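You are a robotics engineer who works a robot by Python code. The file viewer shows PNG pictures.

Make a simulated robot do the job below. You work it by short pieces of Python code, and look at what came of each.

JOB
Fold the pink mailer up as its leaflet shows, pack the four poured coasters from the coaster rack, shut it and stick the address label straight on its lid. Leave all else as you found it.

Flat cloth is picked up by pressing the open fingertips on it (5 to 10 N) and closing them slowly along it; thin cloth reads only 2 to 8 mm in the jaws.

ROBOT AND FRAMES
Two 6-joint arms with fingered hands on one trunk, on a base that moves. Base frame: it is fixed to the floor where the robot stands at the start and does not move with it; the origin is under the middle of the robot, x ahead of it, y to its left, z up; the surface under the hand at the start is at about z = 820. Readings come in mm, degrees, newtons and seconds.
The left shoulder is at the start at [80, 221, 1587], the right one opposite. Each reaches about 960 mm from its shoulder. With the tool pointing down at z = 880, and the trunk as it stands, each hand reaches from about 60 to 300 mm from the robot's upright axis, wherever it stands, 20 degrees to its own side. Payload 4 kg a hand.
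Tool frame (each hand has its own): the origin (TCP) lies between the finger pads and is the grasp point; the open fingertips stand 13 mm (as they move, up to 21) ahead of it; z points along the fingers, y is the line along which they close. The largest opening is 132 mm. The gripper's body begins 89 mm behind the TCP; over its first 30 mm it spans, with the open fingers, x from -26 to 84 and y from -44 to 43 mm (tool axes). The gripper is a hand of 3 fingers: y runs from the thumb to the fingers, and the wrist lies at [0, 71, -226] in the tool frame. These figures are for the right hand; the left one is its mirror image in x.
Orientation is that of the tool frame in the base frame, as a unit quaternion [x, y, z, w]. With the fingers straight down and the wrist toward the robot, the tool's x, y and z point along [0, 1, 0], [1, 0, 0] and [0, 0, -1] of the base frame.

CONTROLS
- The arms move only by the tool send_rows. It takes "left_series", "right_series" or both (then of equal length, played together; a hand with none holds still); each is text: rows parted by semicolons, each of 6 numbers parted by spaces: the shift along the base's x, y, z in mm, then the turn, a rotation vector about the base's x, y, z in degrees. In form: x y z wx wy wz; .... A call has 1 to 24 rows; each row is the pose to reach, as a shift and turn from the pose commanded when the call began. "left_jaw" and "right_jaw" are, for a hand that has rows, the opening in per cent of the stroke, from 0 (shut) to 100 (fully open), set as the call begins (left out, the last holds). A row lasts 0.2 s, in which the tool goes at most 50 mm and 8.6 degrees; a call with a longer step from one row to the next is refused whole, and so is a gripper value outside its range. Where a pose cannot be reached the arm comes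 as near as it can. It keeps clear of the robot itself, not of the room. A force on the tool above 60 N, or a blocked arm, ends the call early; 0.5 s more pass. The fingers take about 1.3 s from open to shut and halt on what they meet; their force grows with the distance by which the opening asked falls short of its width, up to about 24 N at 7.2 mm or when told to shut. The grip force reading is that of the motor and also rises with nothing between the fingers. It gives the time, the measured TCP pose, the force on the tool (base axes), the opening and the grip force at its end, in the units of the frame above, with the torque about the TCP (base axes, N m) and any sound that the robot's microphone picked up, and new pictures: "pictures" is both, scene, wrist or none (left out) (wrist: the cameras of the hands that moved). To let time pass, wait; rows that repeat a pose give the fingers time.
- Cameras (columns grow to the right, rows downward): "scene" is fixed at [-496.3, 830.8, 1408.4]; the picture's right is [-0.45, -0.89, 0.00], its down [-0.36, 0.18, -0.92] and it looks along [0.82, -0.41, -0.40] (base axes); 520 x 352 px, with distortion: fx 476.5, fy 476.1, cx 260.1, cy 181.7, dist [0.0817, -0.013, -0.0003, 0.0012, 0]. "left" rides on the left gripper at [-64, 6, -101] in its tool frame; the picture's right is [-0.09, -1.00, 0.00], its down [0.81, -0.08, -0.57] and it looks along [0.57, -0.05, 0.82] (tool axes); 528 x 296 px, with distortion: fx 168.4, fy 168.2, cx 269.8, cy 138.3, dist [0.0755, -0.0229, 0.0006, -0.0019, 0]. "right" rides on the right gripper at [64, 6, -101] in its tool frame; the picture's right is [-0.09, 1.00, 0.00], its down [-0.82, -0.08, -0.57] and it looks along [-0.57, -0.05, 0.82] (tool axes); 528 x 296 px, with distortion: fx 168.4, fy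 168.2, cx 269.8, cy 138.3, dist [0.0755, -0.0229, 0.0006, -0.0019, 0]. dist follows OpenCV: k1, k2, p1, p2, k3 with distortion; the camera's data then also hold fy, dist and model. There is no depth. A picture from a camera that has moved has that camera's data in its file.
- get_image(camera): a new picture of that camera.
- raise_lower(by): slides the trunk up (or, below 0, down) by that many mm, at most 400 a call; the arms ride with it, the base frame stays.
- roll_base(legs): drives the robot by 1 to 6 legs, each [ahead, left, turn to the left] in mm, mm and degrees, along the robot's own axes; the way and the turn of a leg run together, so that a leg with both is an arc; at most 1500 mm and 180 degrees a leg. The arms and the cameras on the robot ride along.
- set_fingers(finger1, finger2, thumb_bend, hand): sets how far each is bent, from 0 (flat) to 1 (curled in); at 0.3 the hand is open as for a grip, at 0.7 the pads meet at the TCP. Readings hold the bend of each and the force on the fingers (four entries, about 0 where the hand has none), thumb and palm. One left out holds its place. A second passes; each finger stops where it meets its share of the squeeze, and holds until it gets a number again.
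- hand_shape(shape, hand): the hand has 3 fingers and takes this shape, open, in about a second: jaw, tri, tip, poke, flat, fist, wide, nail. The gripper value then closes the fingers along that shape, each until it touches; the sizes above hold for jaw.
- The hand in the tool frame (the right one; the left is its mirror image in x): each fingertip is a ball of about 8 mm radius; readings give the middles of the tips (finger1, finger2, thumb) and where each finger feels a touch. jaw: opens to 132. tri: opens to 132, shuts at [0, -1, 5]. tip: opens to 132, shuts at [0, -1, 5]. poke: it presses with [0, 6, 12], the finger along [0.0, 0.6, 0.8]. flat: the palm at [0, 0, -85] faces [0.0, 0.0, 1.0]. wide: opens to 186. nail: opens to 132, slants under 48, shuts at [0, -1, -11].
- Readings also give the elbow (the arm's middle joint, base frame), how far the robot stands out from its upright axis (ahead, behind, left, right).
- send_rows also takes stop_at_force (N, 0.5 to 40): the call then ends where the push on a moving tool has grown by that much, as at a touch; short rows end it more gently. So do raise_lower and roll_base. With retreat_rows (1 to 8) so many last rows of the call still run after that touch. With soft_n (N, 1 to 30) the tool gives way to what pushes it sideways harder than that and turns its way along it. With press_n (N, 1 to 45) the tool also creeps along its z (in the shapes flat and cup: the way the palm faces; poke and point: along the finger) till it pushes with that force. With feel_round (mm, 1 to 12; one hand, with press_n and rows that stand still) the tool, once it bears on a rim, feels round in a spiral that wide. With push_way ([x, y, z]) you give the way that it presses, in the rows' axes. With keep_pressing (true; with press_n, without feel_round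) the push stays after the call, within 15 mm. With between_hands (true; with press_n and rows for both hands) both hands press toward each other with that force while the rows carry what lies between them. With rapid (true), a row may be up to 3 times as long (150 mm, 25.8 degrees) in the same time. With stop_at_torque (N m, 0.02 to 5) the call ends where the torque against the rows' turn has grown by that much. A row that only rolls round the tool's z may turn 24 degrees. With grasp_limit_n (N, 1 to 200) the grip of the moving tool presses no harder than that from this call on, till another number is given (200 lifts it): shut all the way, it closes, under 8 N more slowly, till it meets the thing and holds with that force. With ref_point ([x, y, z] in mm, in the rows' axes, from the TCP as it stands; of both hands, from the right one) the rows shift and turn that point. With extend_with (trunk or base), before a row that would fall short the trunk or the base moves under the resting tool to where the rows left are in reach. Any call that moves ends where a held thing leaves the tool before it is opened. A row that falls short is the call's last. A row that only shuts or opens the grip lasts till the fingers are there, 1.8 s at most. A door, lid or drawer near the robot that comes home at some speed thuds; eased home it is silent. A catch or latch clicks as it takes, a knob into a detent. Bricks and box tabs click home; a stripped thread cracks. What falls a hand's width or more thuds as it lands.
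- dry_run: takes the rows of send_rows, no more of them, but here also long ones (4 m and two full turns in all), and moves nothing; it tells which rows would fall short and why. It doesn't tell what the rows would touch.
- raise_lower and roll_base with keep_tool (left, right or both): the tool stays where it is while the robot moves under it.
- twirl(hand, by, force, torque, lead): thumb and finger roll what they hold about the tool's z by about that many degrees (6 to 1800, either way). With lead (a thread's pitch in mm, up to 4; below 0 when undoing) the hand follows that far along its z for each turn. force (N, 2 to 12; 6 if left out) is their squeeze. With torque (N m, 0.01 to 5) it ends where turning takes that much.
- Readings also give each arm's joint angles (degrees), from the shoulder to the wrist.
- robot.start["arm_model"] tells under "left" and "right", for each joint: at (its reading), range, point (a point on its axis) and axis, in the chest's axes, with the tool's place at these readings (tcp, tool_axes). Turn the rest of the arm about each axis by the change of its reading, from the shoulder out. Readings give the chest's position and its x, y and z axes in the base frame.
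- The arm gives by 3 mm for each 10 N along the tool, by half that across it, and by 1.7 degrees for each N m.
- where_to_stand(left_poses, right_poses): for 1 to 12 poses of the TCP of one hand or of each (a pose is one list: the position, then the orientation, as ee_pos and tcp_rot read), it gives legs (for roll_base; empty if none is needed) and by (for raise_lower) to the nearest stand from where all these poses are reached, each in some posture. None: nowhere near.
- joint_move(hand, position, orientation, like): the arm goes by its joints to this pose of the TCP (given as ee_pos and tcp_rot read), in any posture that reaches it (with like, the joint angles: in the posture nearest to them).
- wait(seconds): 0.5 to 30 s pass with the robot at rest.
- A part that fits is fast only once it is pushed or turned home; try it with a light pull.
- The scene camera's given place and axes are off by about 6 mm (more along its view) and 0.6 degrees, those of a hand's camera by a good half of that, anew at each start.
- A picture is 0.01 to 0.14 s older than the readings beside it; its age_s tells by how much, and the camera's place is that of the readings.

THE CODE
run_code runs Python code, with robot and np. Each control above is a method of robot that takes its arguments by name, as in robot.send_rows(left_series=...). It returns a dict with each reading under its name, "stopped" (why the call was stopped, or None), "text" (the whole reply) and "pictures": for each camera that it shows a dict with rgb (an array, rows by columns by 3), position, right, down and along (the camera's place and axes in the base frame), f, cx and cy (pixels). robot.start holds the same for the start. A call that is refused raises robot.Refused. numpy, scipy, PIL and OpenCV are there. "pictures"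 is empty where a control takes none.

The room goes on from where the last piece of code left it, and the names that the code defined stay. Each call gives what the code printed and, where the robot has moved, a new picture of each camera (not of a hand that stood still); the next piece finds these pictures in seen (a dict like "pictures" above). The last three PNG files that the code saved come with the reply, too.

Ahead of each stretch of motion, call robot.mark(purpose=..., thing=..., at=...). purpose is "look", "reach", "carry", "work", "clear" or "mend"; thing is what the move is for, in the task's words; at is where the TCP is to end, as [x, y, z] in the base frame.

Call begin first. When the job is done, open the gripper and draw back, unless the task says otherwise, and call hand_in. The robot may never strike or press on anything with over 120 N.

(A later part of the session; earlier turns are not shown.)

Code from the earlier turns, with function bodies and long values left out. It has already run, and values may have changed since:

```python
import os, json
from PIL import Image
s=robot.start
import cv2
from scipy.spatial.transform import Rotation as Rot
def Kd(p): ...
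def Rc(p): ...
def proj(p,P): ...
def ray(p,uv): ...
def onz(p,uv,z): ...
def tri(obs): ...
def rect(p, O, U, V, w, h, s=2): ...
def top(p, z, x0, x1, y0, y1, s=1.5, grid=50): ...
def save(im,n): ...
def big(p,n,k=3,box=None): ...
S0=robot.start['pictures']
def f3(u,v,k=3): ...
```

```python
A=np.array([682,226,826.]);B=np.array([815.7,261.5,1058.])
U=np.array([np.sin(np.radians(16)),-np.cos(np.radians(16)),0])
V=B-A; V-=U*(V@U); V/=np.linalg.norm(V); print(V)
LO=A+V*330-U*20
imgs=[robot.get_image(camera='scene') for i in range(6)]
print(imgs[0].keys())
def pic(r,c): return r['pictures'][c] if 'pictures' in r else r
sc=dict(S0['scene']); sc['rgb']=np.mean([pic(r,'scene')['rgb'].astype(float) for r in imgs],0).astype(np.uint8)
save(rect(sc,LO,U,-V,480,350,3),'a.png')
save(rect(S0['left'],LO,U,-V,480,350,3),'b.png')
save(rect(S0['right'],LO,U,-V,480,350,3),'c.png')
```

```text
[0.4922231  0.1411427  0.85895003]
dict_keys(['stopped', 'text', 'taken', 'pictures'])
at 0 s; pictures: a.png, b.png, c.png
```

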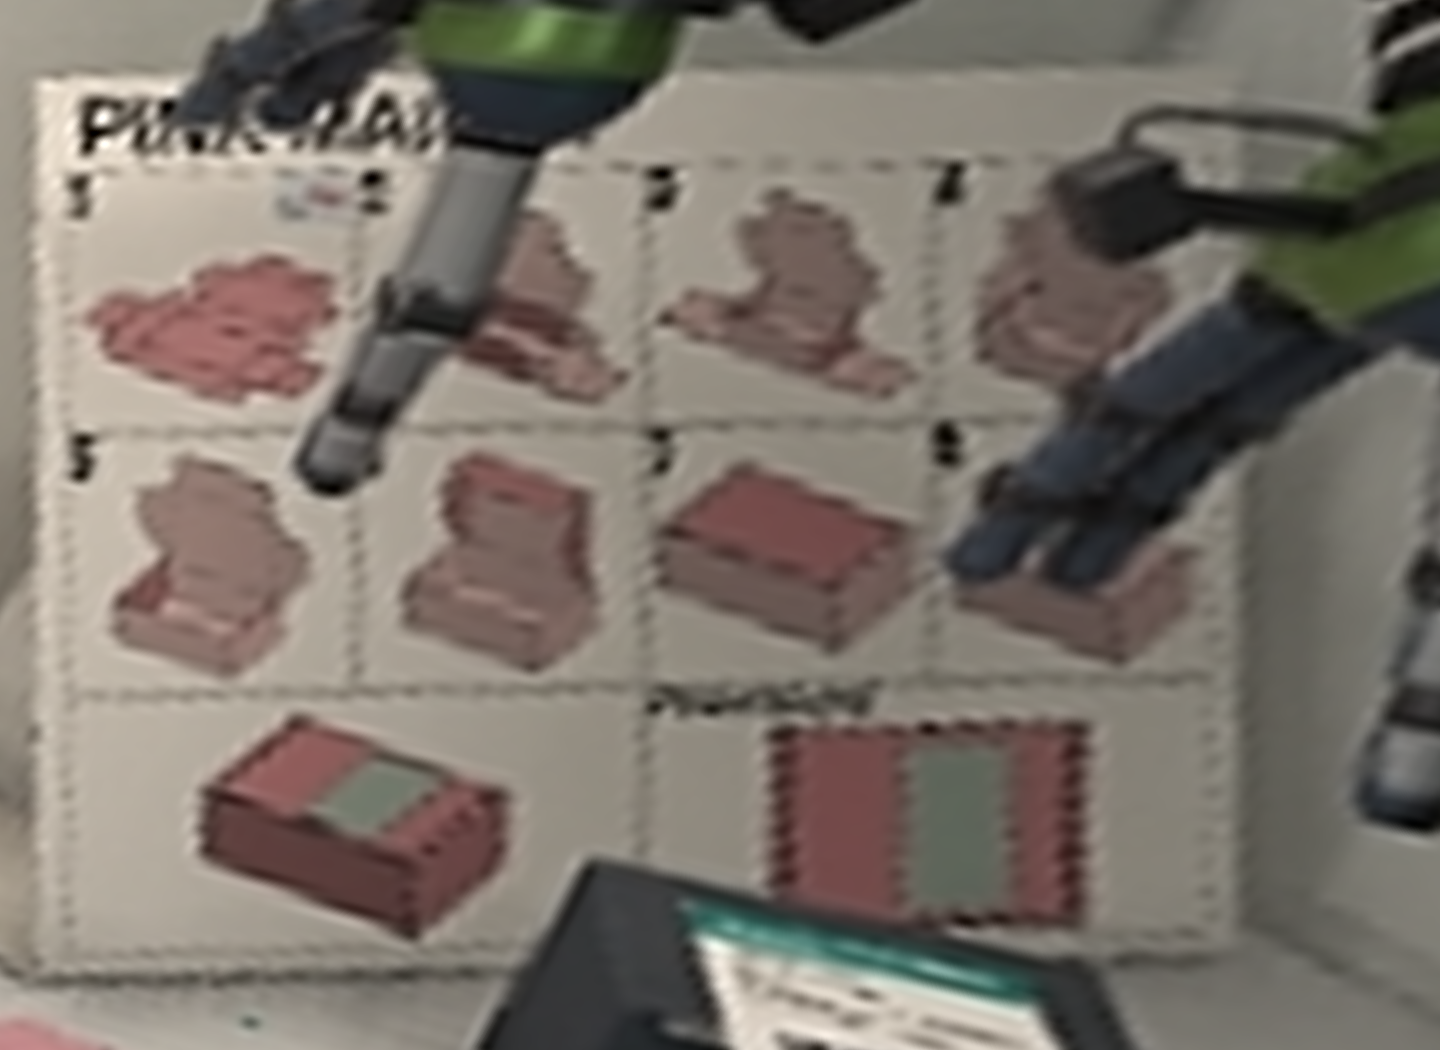

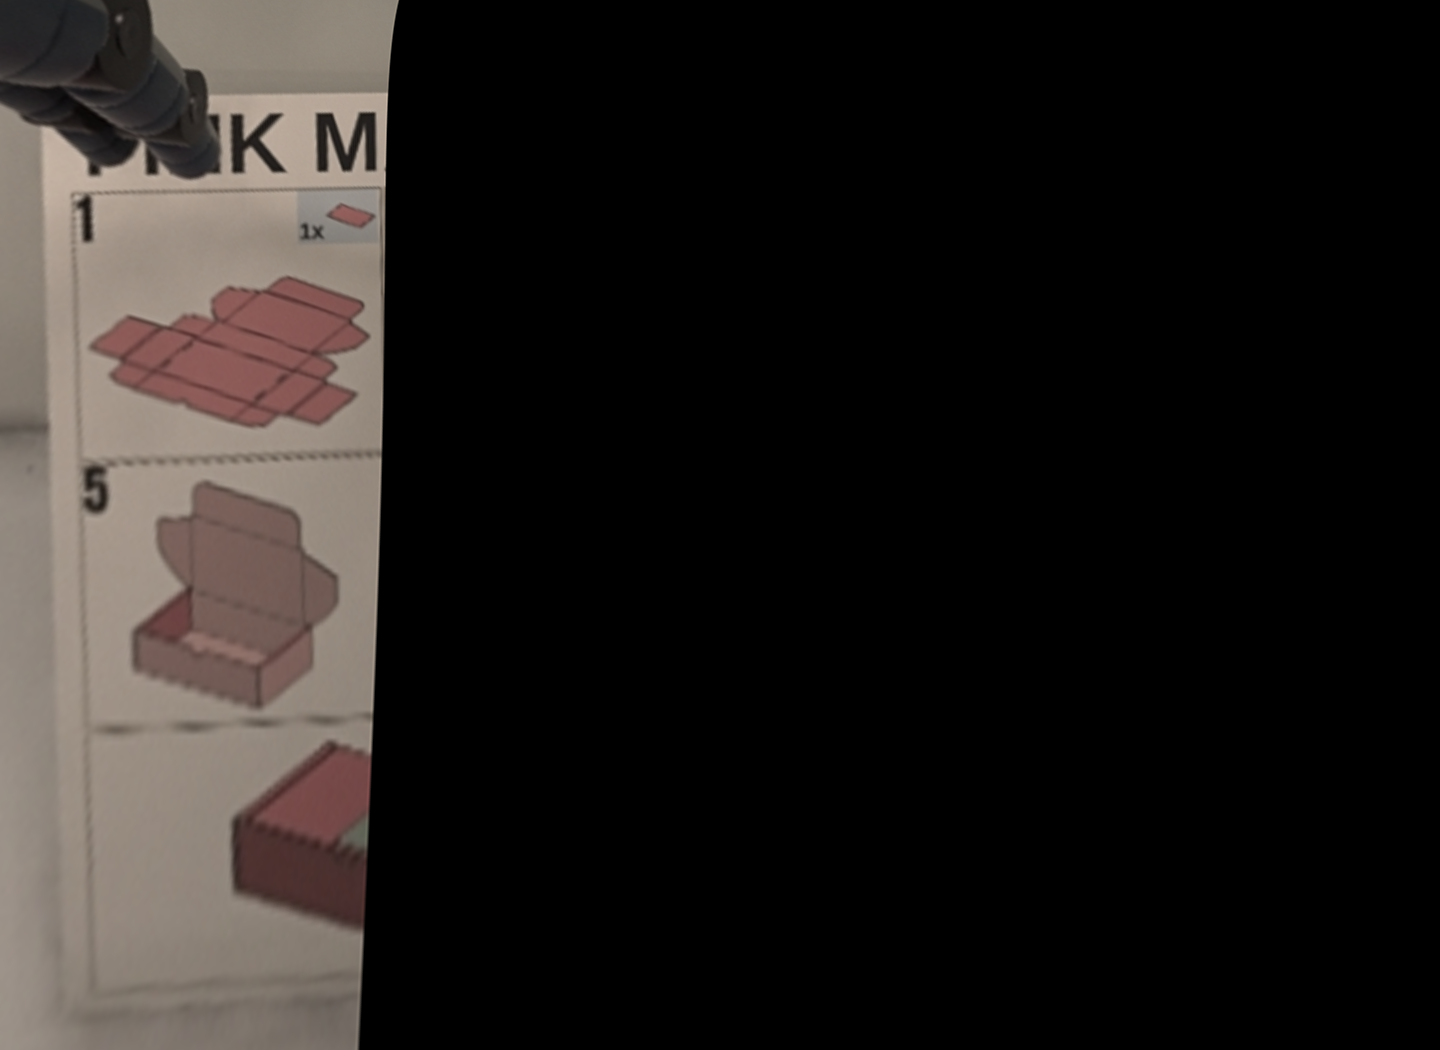

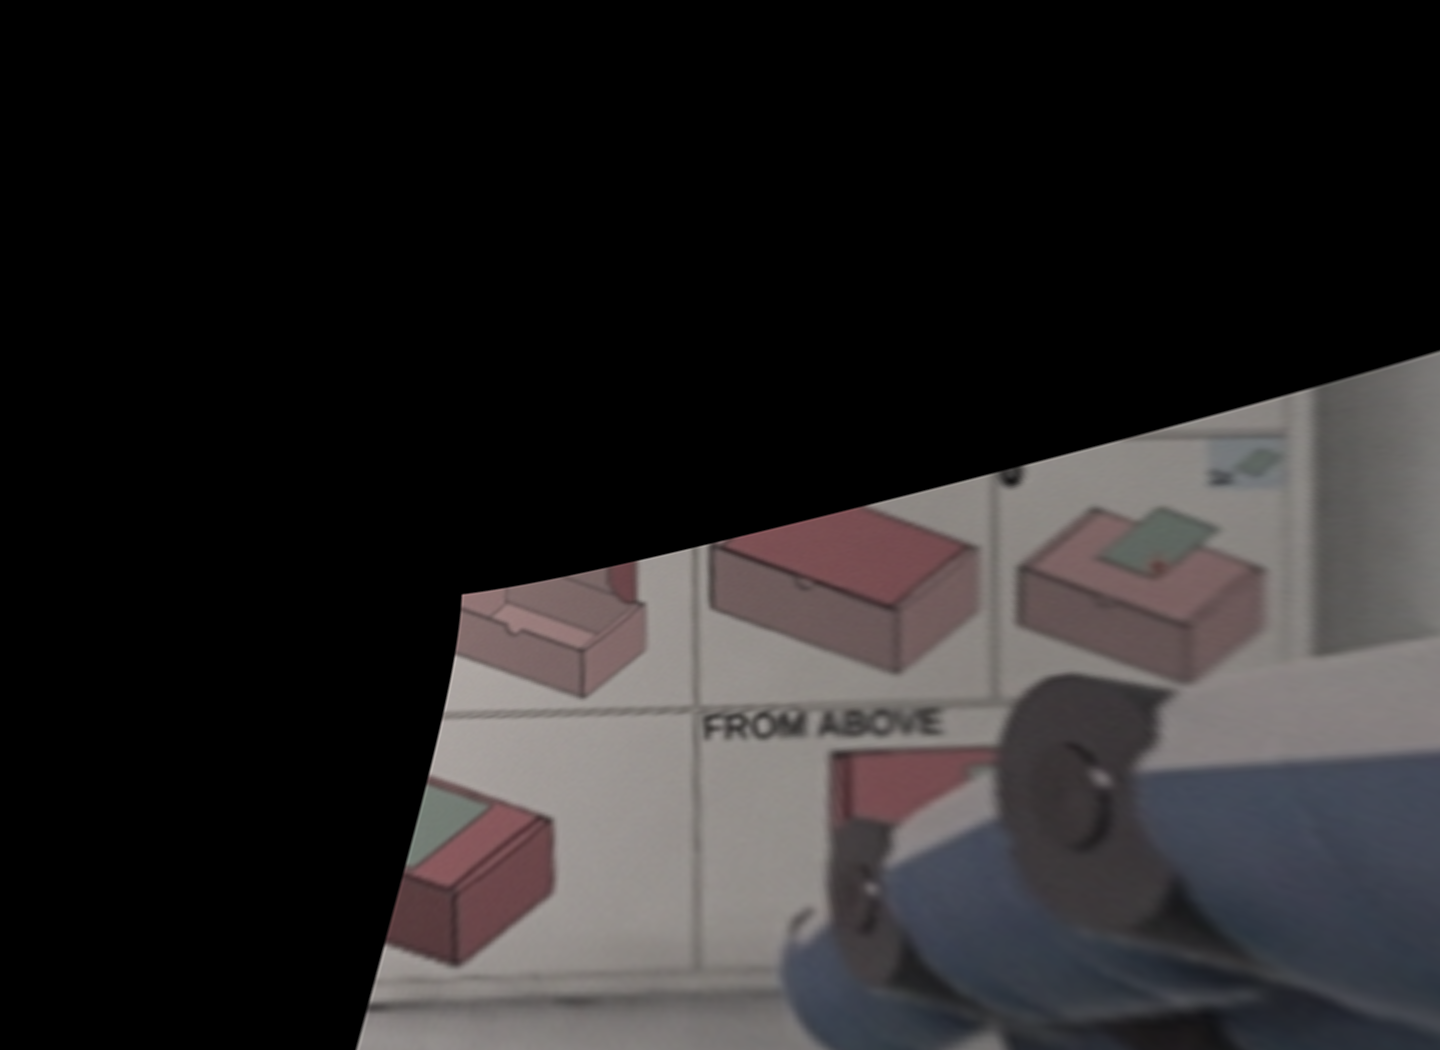

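```python
from scipy.optimize import least_squares
AM=robot.start['arm_model']
IDX=[0,1,3,4,5,6]
def rv(a,deg):
    a=np.asarray(a,float); return Rot.from_rotvec(a/np.linalg.norm(a)*np.radians(deg)).as_matrix()
def _rod(a,t):
    K=np.array([[0,-a[2],a[1]],[a[2],0,-a[0]],[-a[1],a[0],0]]); return np.eye(3)+np.sin(t)*K+(1-np.cos(t))*K@K
def fk(h,q):
    m=AM[h]; R=np.eye(3); t=np.zeros(3); pts=[];axs=[]
    for i,qi in zip(IDX,q):
        a=np.array(m['axis'][i]);a/=np.linalg.norm(a); p=np.array(m['point'][i])
        pts.append(R@p+t); axs.append(R@a)
        Ri=_rod(a,np.radians(qi-m['at'][i])); t=t+R@(p-Ri@p); R=R@Ri
    return R@np.array(m['tcp'])+t, R@np.array(m['tool_axes']).T, np.array(pts),np.array(axs)
LIM={h:np.array([AM[h]['range'][i] for i in IDX]) for h in AM}
def ik(h,P,R,q0,chest):
    cp,cR=chest
    Pc=cR.T@(np.array(P)-cp); Rch=cR.T@R
    q=np.array(q0,float)
    for it in range(60):
        p,r,pts,axs=fk(h,q)
        e=np.r_[Pc-p,200*Rot.from_matrix(Rch@r.T).as_rotvec()]
        if np.linalg.norm(e)<0.05: break
        J=np.r_[np.cross(axs,p-pts).T,200*axs.T]
        dq=np.degrees(np.linalg.solve(J.T@J+25*np.eye(6),J.T@e))
        n=np.abs(dq).max()
        if n>20: dq*=20/n
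        q=q+dq
    marg=np.minimum(q-LIM[h][:,0],LIM[h][:,1]-q).min()
    return q,np.linalg.norm(e),marg
ST=dict(robot.start)
def upd(r):
    for k,v in r.items():
        if k not in('pictures',): ST[k]=v
    return r
def chest_now(): return np.array(ST['chest position']),np.array(ST['chest axes']).T
def qnow(h): return np.array(ST[h+'_joint angles'])[IDX]
def pose(h): return np.array(ST[h+'_ee_pos'],float),Rot.from_quat(ST[h+'_tcp_rot']).as_matrix()
for h in('left','right'):
    P,R=pose(h); print(h,ik(h,P,R,qnow(h),chest_now()),qnow(h))
    p,r,pts,axs=fk(h,qnow(h)); print(np.round((pts-p)@r,1), np.round(axs@r,3))
# blank in a frame turned 31 deg
def topf(p,O,ang,z,u0,u1,v0,v1,s=2.5,grid=50):
    eu=np.array([np.cos(np.radians(ang)),np.sin(np.radians(ang)),0]); ev=np.array([-eu[1],eu[0],0])
    im=rect(p,np.array([O[0],O[1],z])+eu*u1+ev*v1,-ev,-eu,v1-v0,u1-u0,s).copy()
    if grid:
        for x in range(int(np.ceil(u0/grid))*grid,int(u1),grid):
            j=int((u1-x)*s); cv2.putText(im,str(x),(2,j+4),0,0.4,(0,0,255),1)
            for y in range(int(np.ceil(v0/grid))*grid,int(v1),grid):
                cv2.drawMarker(im,(int((v1-y)*s),j),(0,0,255),cv2.MARKER_CROSS,5)
        for y in range(int(np.ceil(v0/grid))*grid,int(v1),grid):
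            cv2.putText(im,str(y),(int((v1-y)*s)-12,12),0,0.4,(0,0,255),1)
    return im
save(topf(sc,(487,413),32,822,-200,400,-320,320,2.2),'a.png')
save(topf(S0['left'],(472,410),32,822,-200,400,-320,320,2.2),'b.png')
big(sc,'c.png',7,(110,175,320,295))
```

```text
left (array([   0.17532926,   37.64240646,   54.45715802,   -0.10930255,
       -103.43878507,   -0.34066805]), np.float64(0.0004227711330693516), np.float64(11.561214934761878)) [ 0.000e+00  3.670e+01  5.660e+01  0.000e+00 -1.045e+02 -1.000e-01]
[[-1.100e+00 -2.609e+02 -8.641e+02]
 [-1.200e+00 -3.108e+02 -7.733e+02]
 [-6.000e-01 -2.217e+02 -4.070e+02]
 [-4.000e-01 -1.392e+02 -3.257e+02]
 [ 1.000e-01  7.070e+01 -2.256e+02]
 [ 1.000e-01  2.570e+01 -1.720e+02]] [[-0.     0.482 -0.876]
 [-1.     0.001  0.001]
 [-1.     0.001  0.001]
 [-0.002 -0.903 -0.43 ]
 [-1.     0.001  0.001]
 [ 0.     0.643 -0.766]]
right (array([ -26.83478157,   45.95376679,   32.28282336,   18.47539448,
       -114.10641349,   29.0067124 ]), np.float64(0.010084659753908761), np.float64(0.8935865104932361)) [ -26.9   43.8   36.6   18.8 -115.8   29.7]
[[-2.793e+02 -4.791e+02 -6.696e+02]
 [-2.794e+02 -4.793e+02 -5.660e+02]
 [-1.497e+02 -2.241e+02 -3.209e+02]
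 [-1.037e+02 -1.337e+02 -2.650e+02]
 [ 1.000e-01  7.070e+01 -2.256e+02]
 [ 0.000e+00  2.570e+01 -1.720e+02]] [[-0.    -0.003  1.   ]
 [-0.892  0.452  0.001]
 [-0.892  0.452  0.001]
 [ 0.446  0.879  0.169]
 [-0.869  0.38   0.318]
 [ 0.    -0.643  0.766]]
at 0 s; pictures: a.png, b.png, c.png
```

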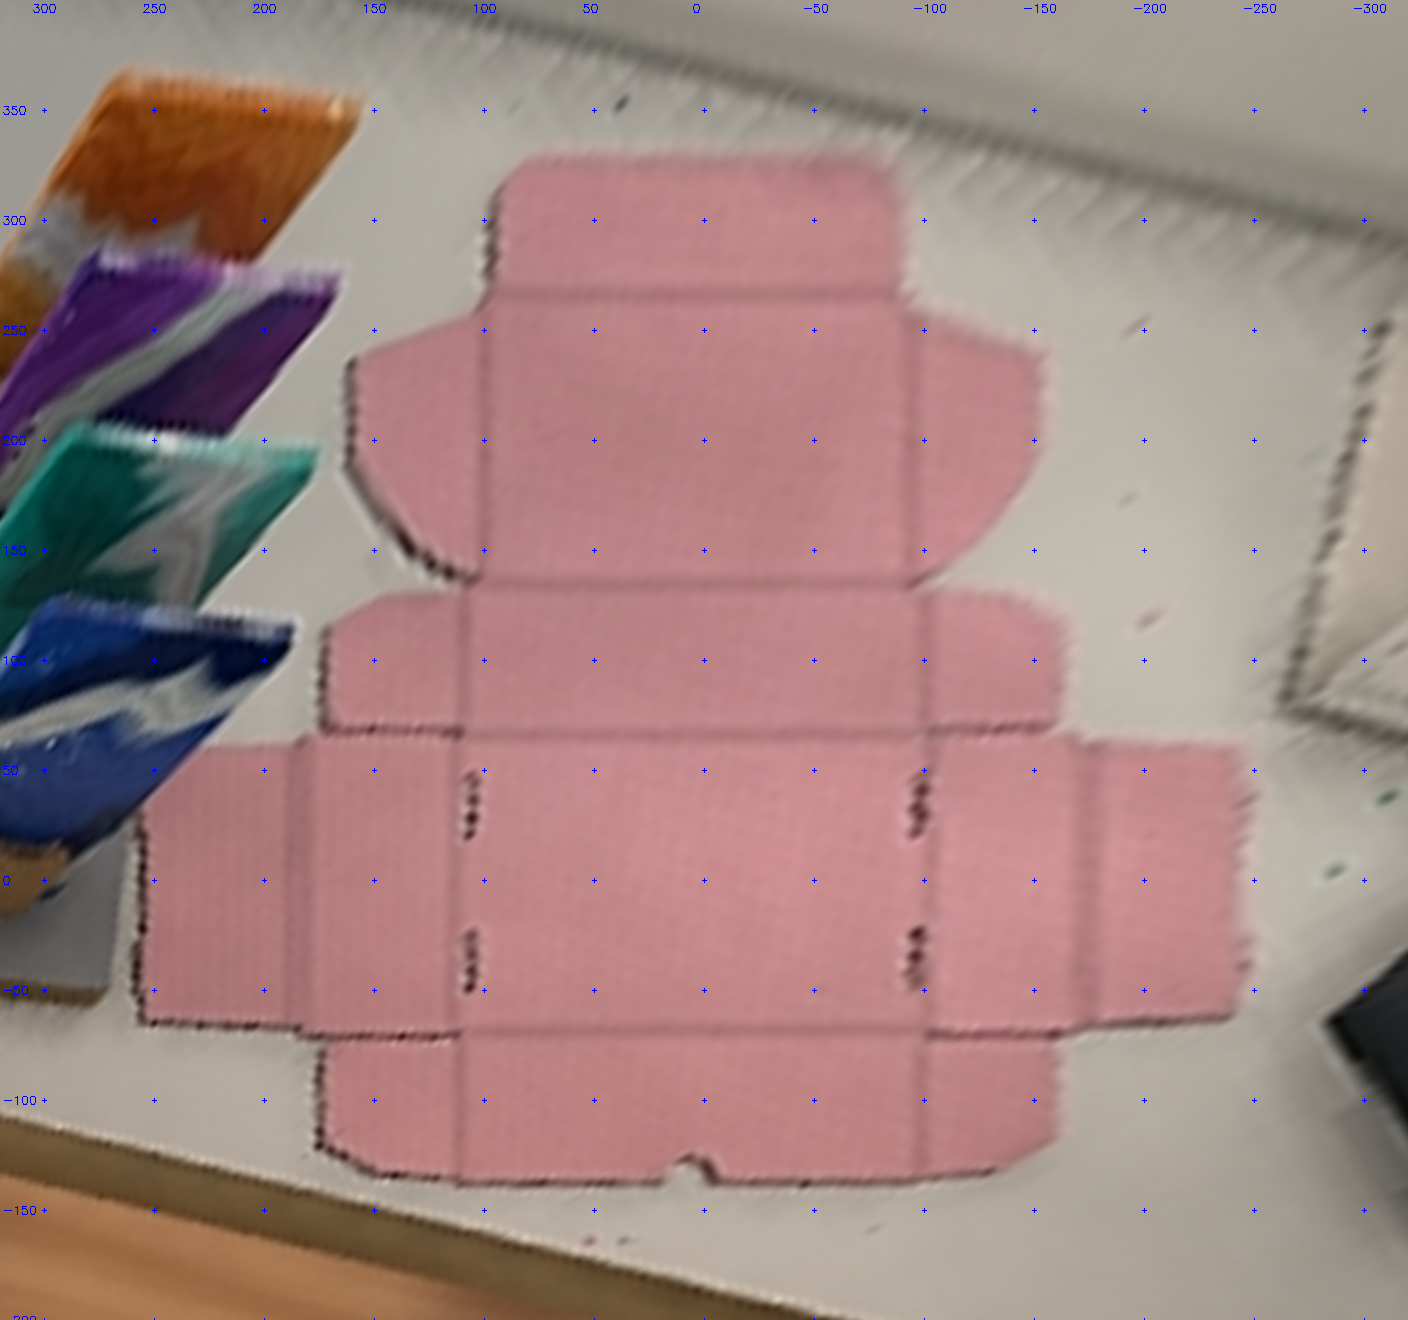

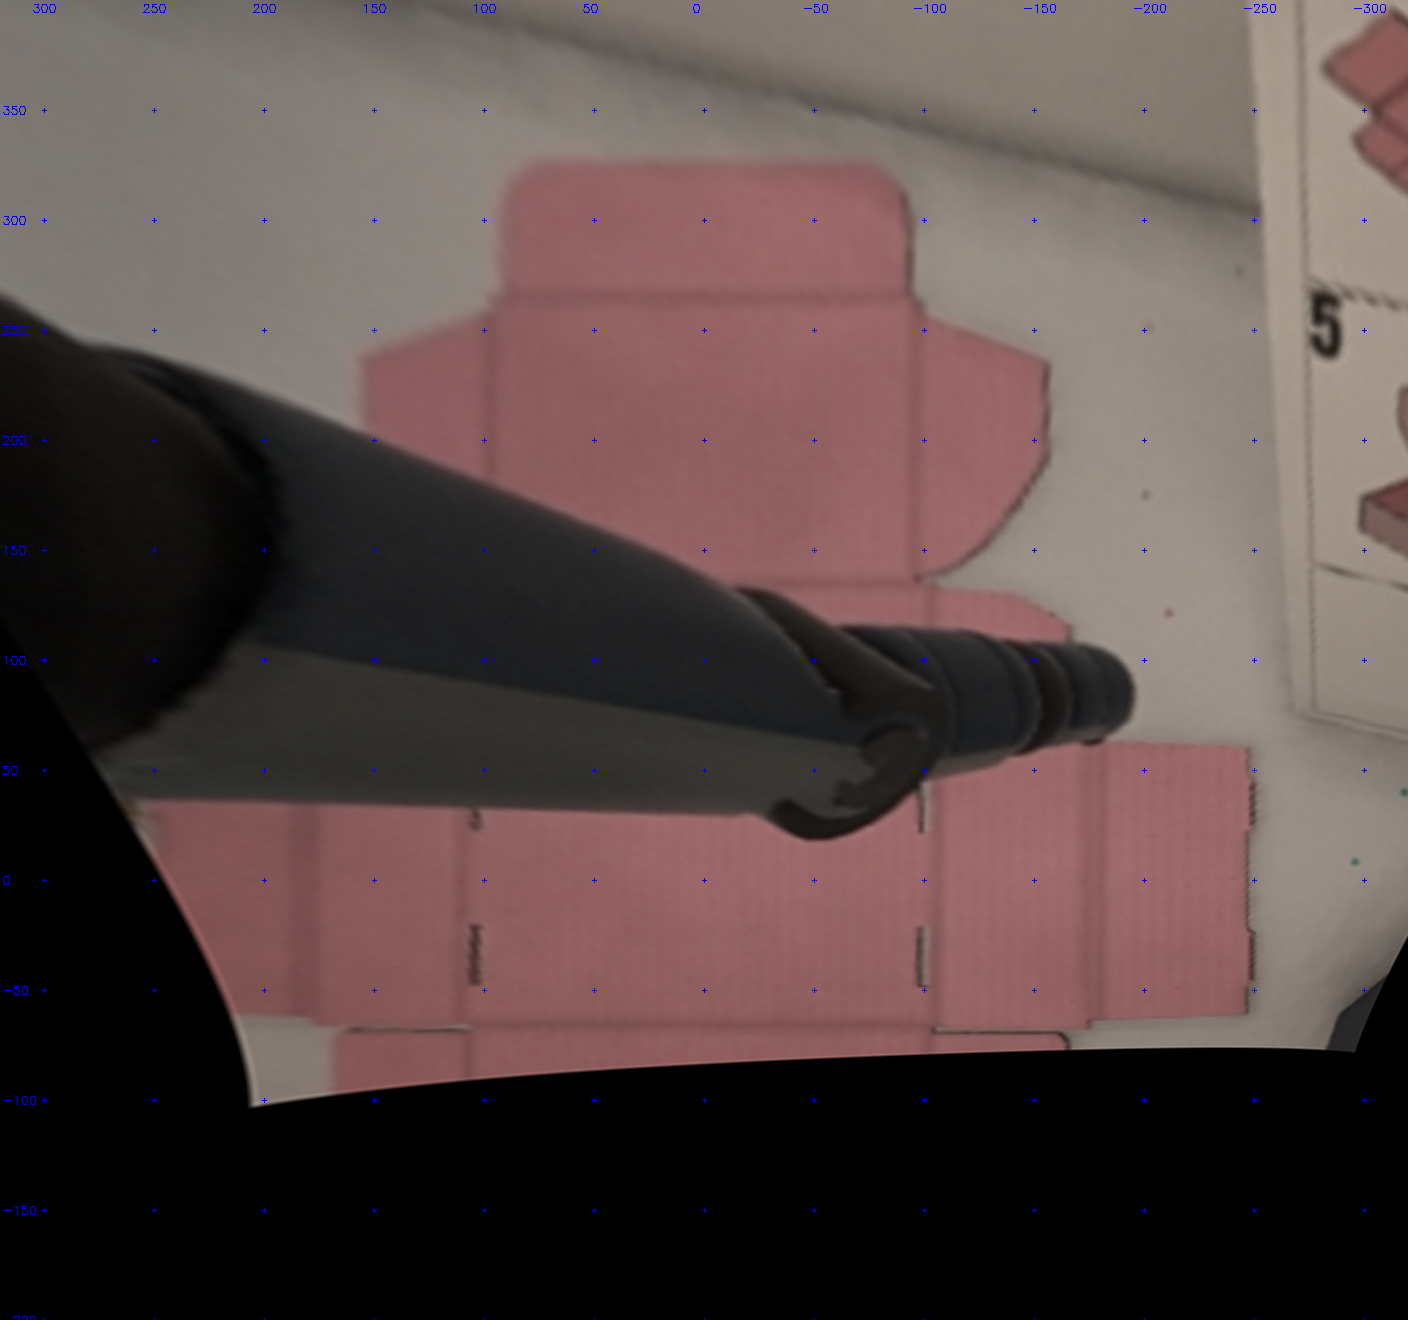

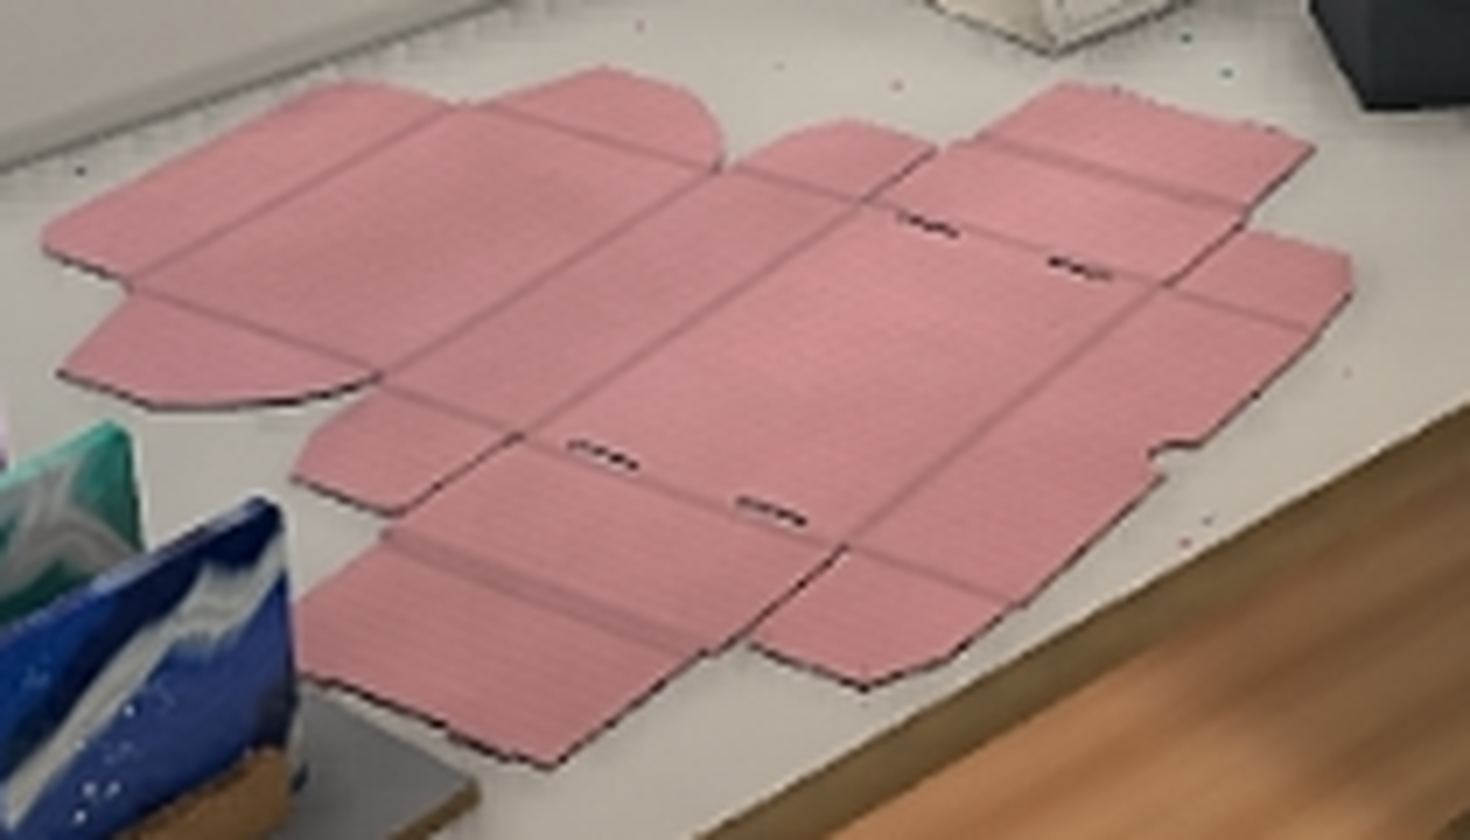

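```python
def Rz(d): return rv([0,0,1],d)
R0=np.array([[0,1,0],[1,0,0],[0,0,-1.]]).T   # tool down, y ahead
def ori(psi,tilt=0,side=0):
    # psi: heading of tool y ; tilt>0: z leans toward +y (thumb lower); side>0: z leans toward +x
    return Rz(psi)@R0@rv([1,0,0],-tilt)@rv([0,1,0],side)
def bestik(h,P,R,chest,seeds=None):
    sg=1 if h=='right' else -1
    best=None
    for s in seeds or [[0,45,45,0,-90,0],[0,45,45,sg*45,-80,sg*90],[0,45,45,-sg*45,-80,-sg*90],[0,45,45,sg*30,-50,sg*150],[0,45,45,-sg*30,-50,-sg*150]]:
        q,e,m=ik(h,P,R,s,chest)
        if e<0.5:
            q2=(q+180)%360-180; m=np.minimum(q2-LIM[h][:,0],LIM[h][:,1]-q2).min()
            if q2[4]<0 and q2[2]>0 and (best is None or m>best[1]): best=(q2,m)
    return best
for d,zc in [(520,1450),(520,1380)]:
    ch=(np.array([-d,0,zc]),np.eye(3))
    print('d',d,'zc',zc)
    for P in [(-140,-70,830),(0,0,830),(0,-110,890),(100,-80,890),(240,-130,830),(66,-100,1050),(0,60,830)]:
        out=[]
        for psi,t in [(0,0),(0,25),(-45,0),(-90,0),(-90,-30),(-90,30),(-135,0),(-160,0),(180,0),(135,0),(90,0)]:
            b=bestik('right',P,ori(psi,t),ch); out.append('%4s'%('x' if b is None else int(b[1])))
        print('%18s'%(P,),*out)
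print(bestik('right',(0,0,830),ori(-90),ch),bestik('right',(0,0,830),ori(180),ch),bestik('right',(-140,-70,830),ori(-160),ch))
```

```text
d 520 zc 1450
  (-140, -70, 830)  -13    7    4   32   23   26   20    2   31   26    0
       (0, 0, 830)   -1   10   12   37   34   34   18    1   29   32    9
    (0, -110, 890)  -19   -2   -4   20   17   18   29    0   10   29    3
   (100, -80, 890)    0    4    6   27   24   28   30    0   11   36   12
  (240, -130, 830)    x    x    x    x    x    x    x    x    x    x    x
  (66, -100, 1050)  -35  -23  -18    5   12    0   20   -1    4   13   -8
      (0, 60, 830)    5   13   18   42   41   39   10   10   36   31   11
d 520 zc 1380
  (-140, -70, 830)  -24   -4   -4   22   19   14   16    0   26   17   -9
       (0, 0, 830)  -14    0    2   28   30   21   14    0   24   23   -1
    (0, -110, 890)  -30  -13  -13   11   13    7   25   -1    7   20   -4
   (100, -80, 890)  -16   -6   -3   18   20   16   25   -1    8   26    3
  (240, -130, 830)    x    x    x    x    x    x   25   11    4    x    x
  (66, -100, 1050)  -44  -33  -24   -1    9   -9   14   -2    2    6  -15
      (0, 60, 830)   -9    2    8   33   37   26    7    7   31   21    0
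(array([-18.77401521,  13.85332197,  87.26782724,  37.56368536,
       -86.98863257, 111.62951798]), np.float64(28.011367433053053)) (array([ -30.68342955,    8.47864548,   94.39413335,  -20.58113195,
        -68.58234989, -147.70059757]), np.float64(24.29940243021582)) (array([ -28.19519113,  -16.64585541,  120.42262422,   -5.79314496,
        -64.3822927 , -171.15110044]), np.float64(0.8488995567497284))
at 0 s; pictures: none, as the robot has not moved
```

```python
save(top(S0['right'],250,-400,600,-700,300,1.0),'a.png')
e=onz(S0['right'],[f3(360,2),f3(600,325),f3(808,603)],820); print(e)
e2=onz(sc,[f3(330,1055),f3(1283,515)],820); print(e2)
for E in(e,e2):
    t=E[-1]-E[0]; t/=np.linalg.norm(t); n=np.array([-t[1],t[0],0]); print(np.degrees(np.arctan2(n[1],n[0])),E@n)
print(robot.get_image.__doc__)
big(S0['right'],'b.png',10,(340,80,430,170))
big(S0['left'],'c.png',10,(340,100,430,190))
```

```text
[[ 372.19073295  155.54898199  820.        ]
 [ 423.28988634   -4.6140288   820.        ]
 [ 527.54895069 -309.57867217  820.        ]]
[[ 181.33269074  772.18559989  820.        ]
 [ 534.69074452 -289.37695881  820.        ]]
18.469937925758042 [402.29820478 400.02447118 402.29820478]
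18.410845436808653 [415.9297328 415.9297328]
None
at 0 s; pictures: a.png, b.png, c.png
```

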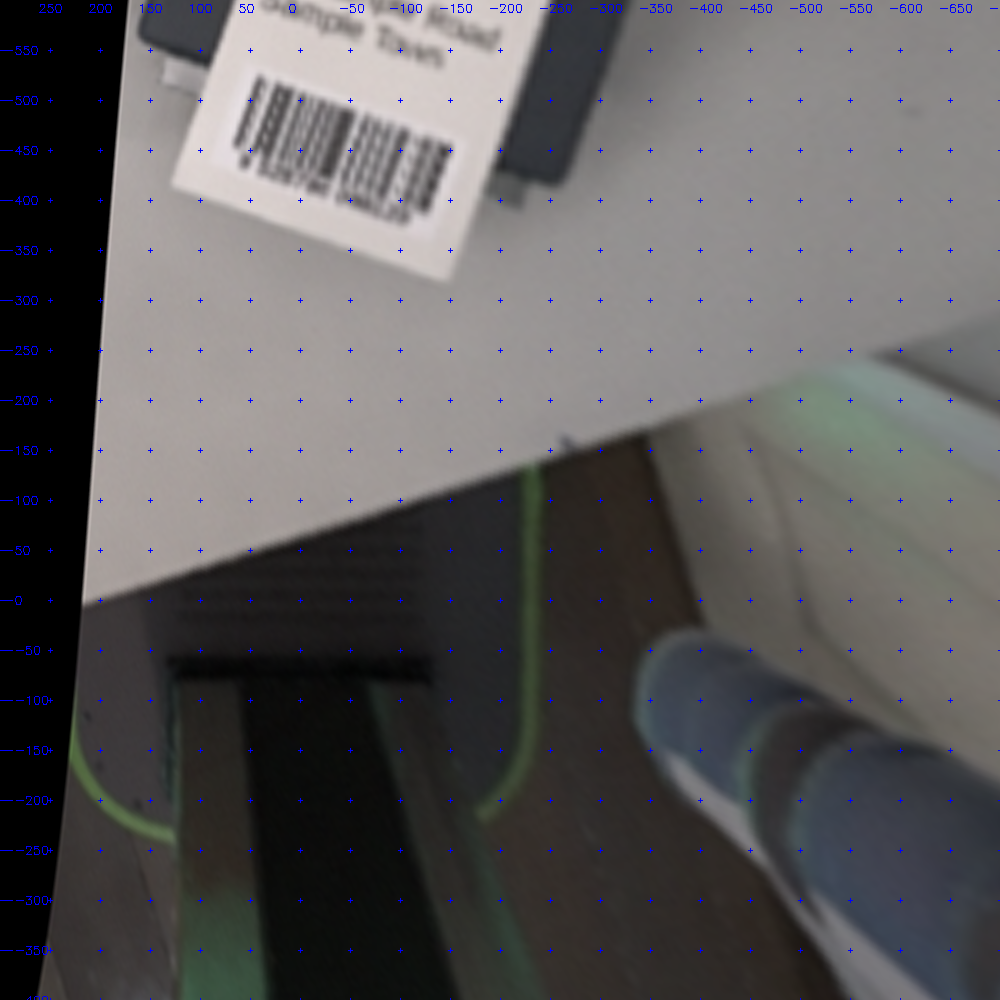

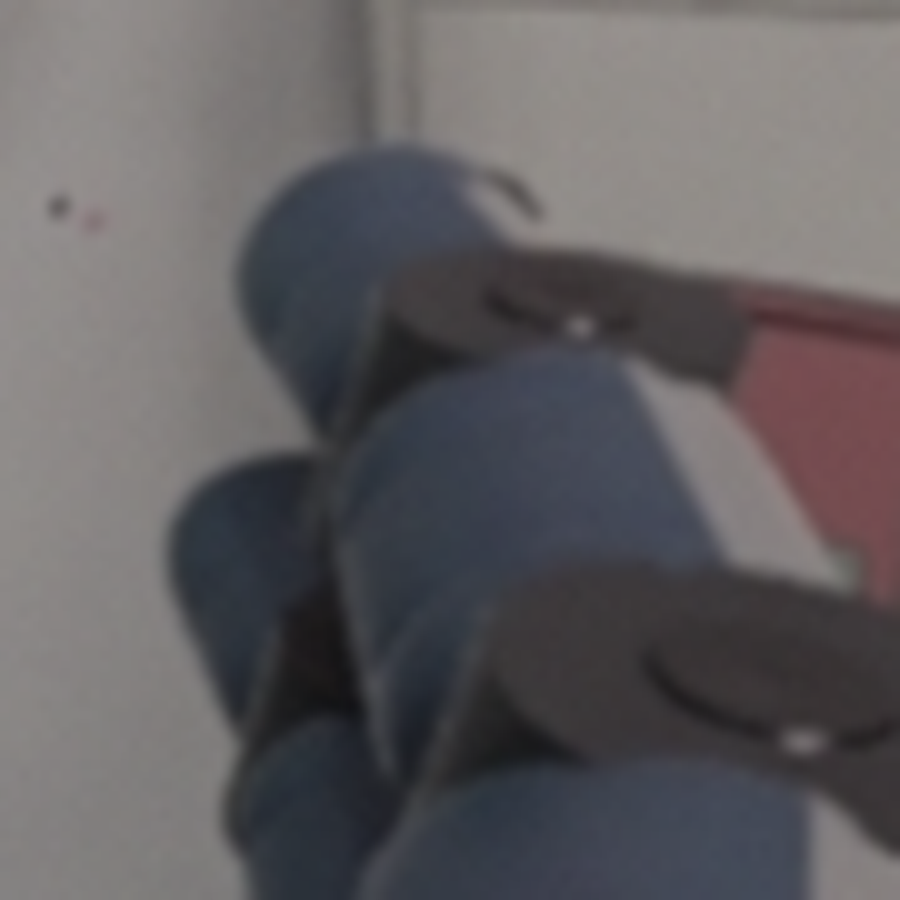

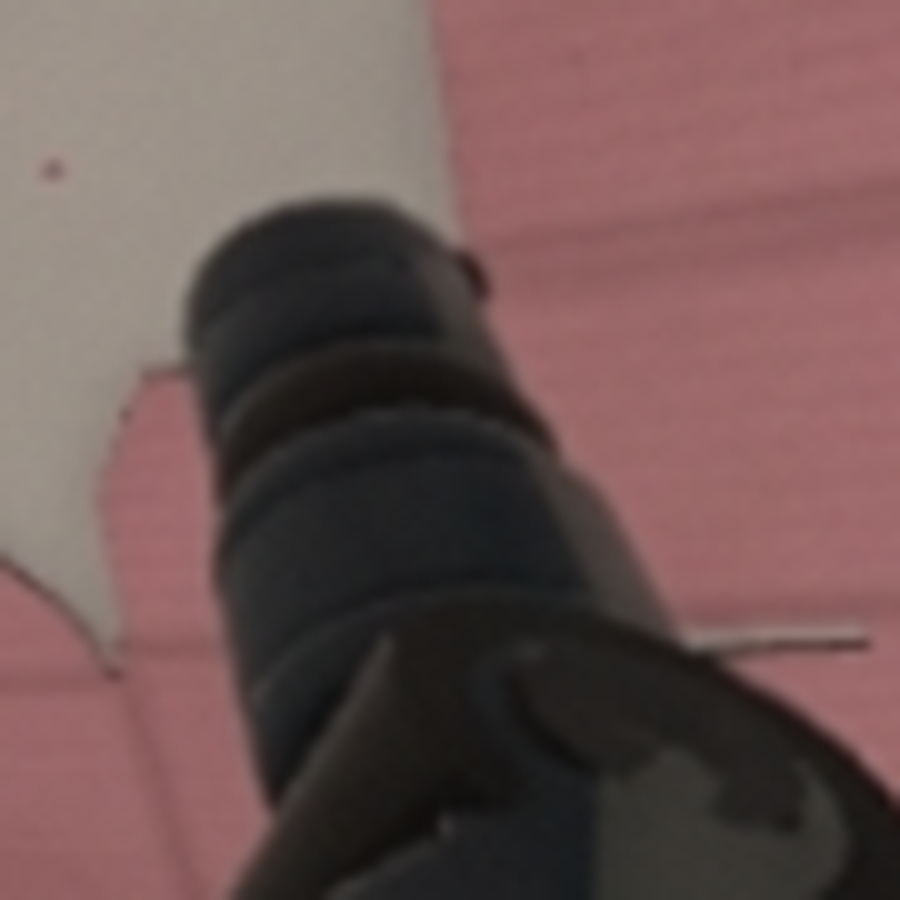

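```python
KEYS=['clock','stopped']
def show(r,hs=('left','right'),extra=()):
    upd(r)
    print('t',r.get('clock'),'stopped:',r.get('stopped'))
    for h in hs:
        if h+'_ee_pos' in r:
            print(' ',h,'pos',r[h+'_ee_pos'],'F',r[h+'_force'],'M',r[h+'_moment'],'open',r[h+'_opening'],'ff',r.get(h+'_finger forces'),'q',r[h+'_joint angles'])
    for l in r['text'].split('\n'):
        k=l.split(':')[0]
        if k not in robot.start or any(e in k for e in extra): print('   ',l)
robot.mark(purpose='reach',thing='pink mailer',at=[472,461,1020])
r=robot.roll_base(legs=[[41,130,29]])
print(r['text']); upd(r)
P1={c:pic(robot.get_image(camera=c),c) for c in('left','right','scene')}
save(topf(P1['right'],(472,410),32,822,-200,400,-320,320,2.2),'a.png')
big(P1['left'],'b.png'); big(P1['scene'],'c.png')
```

```text
clock: 2.4
left_ee_pos: [544.7, 677.9, 1056.8]
left_tcp_rot: [0.499, 0.831, 0.209, 0.127]
left_force: [-0.7, -0.3, -0.6]
left_moment: [-0.05, 0.02, 0.0]
left_opening: 131.8
left_grip_force: 0.1
left_shape: jaw
left_bend: [0.3, 0.3, 0.3]
left_finger forces: [0.1, 0.0, 0.0, 0.0, 0.0, 0.0]
left_fingertips: [[-12.1, 74.0, 5.3], [12.5, 74.0, 4.9], [-0.1, -74.8, 4.2]]
left_joint angles: [0.0, 36.7, 0.0, 56.6, 0.0, -104.6, -0.1]
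left_elbow: [195.8, 490.6, 1308.9]
right_ee_pos: [476.1, 456.4, 1019.5]
right_tcp_rot: [0.515, 0.857, -0.002, 0.001]
right_force: [-0.9, 0.7, 0.2]
right_moment: [-0.04, 0.0, 0.02]
right_opening: 131.6
right_grip_force: 0.1
right_shape: jaw
right_bend: [0.3, 0.3, 0.3]
right_finger forces: [0.0, 0.1, 0.1, 0.1, 0.0, 0.1]
right_fingertips: [[11.6, 74.0, 5.2], [-11.4, 73.1, 5.3], [0.3, -74.1, 3.5]]
right_joint angles: [-26.9, 43.9, 0.0, 36.3, 18.8, -115.8, 29.7]
right_elbow: [349.2, 212.1, 1341.9]
trunk travel left (down, up): [-839.0, 1.0]
robot x, y, heading: [7.0, 135.9, 28.3]
stands out: [807.0, 290.0, 296.0, 314.0]
chest position: [11.2, 144.2, 1587.0]
chest axes: [[0.8825, 0.4704, -0.0038], [-0.4704, 0.8825, -0.0022], [0.0023, 0.0037, 1.0]]
at 2 s; pictures: scene, right, left, a.png, b.png, c.png
```

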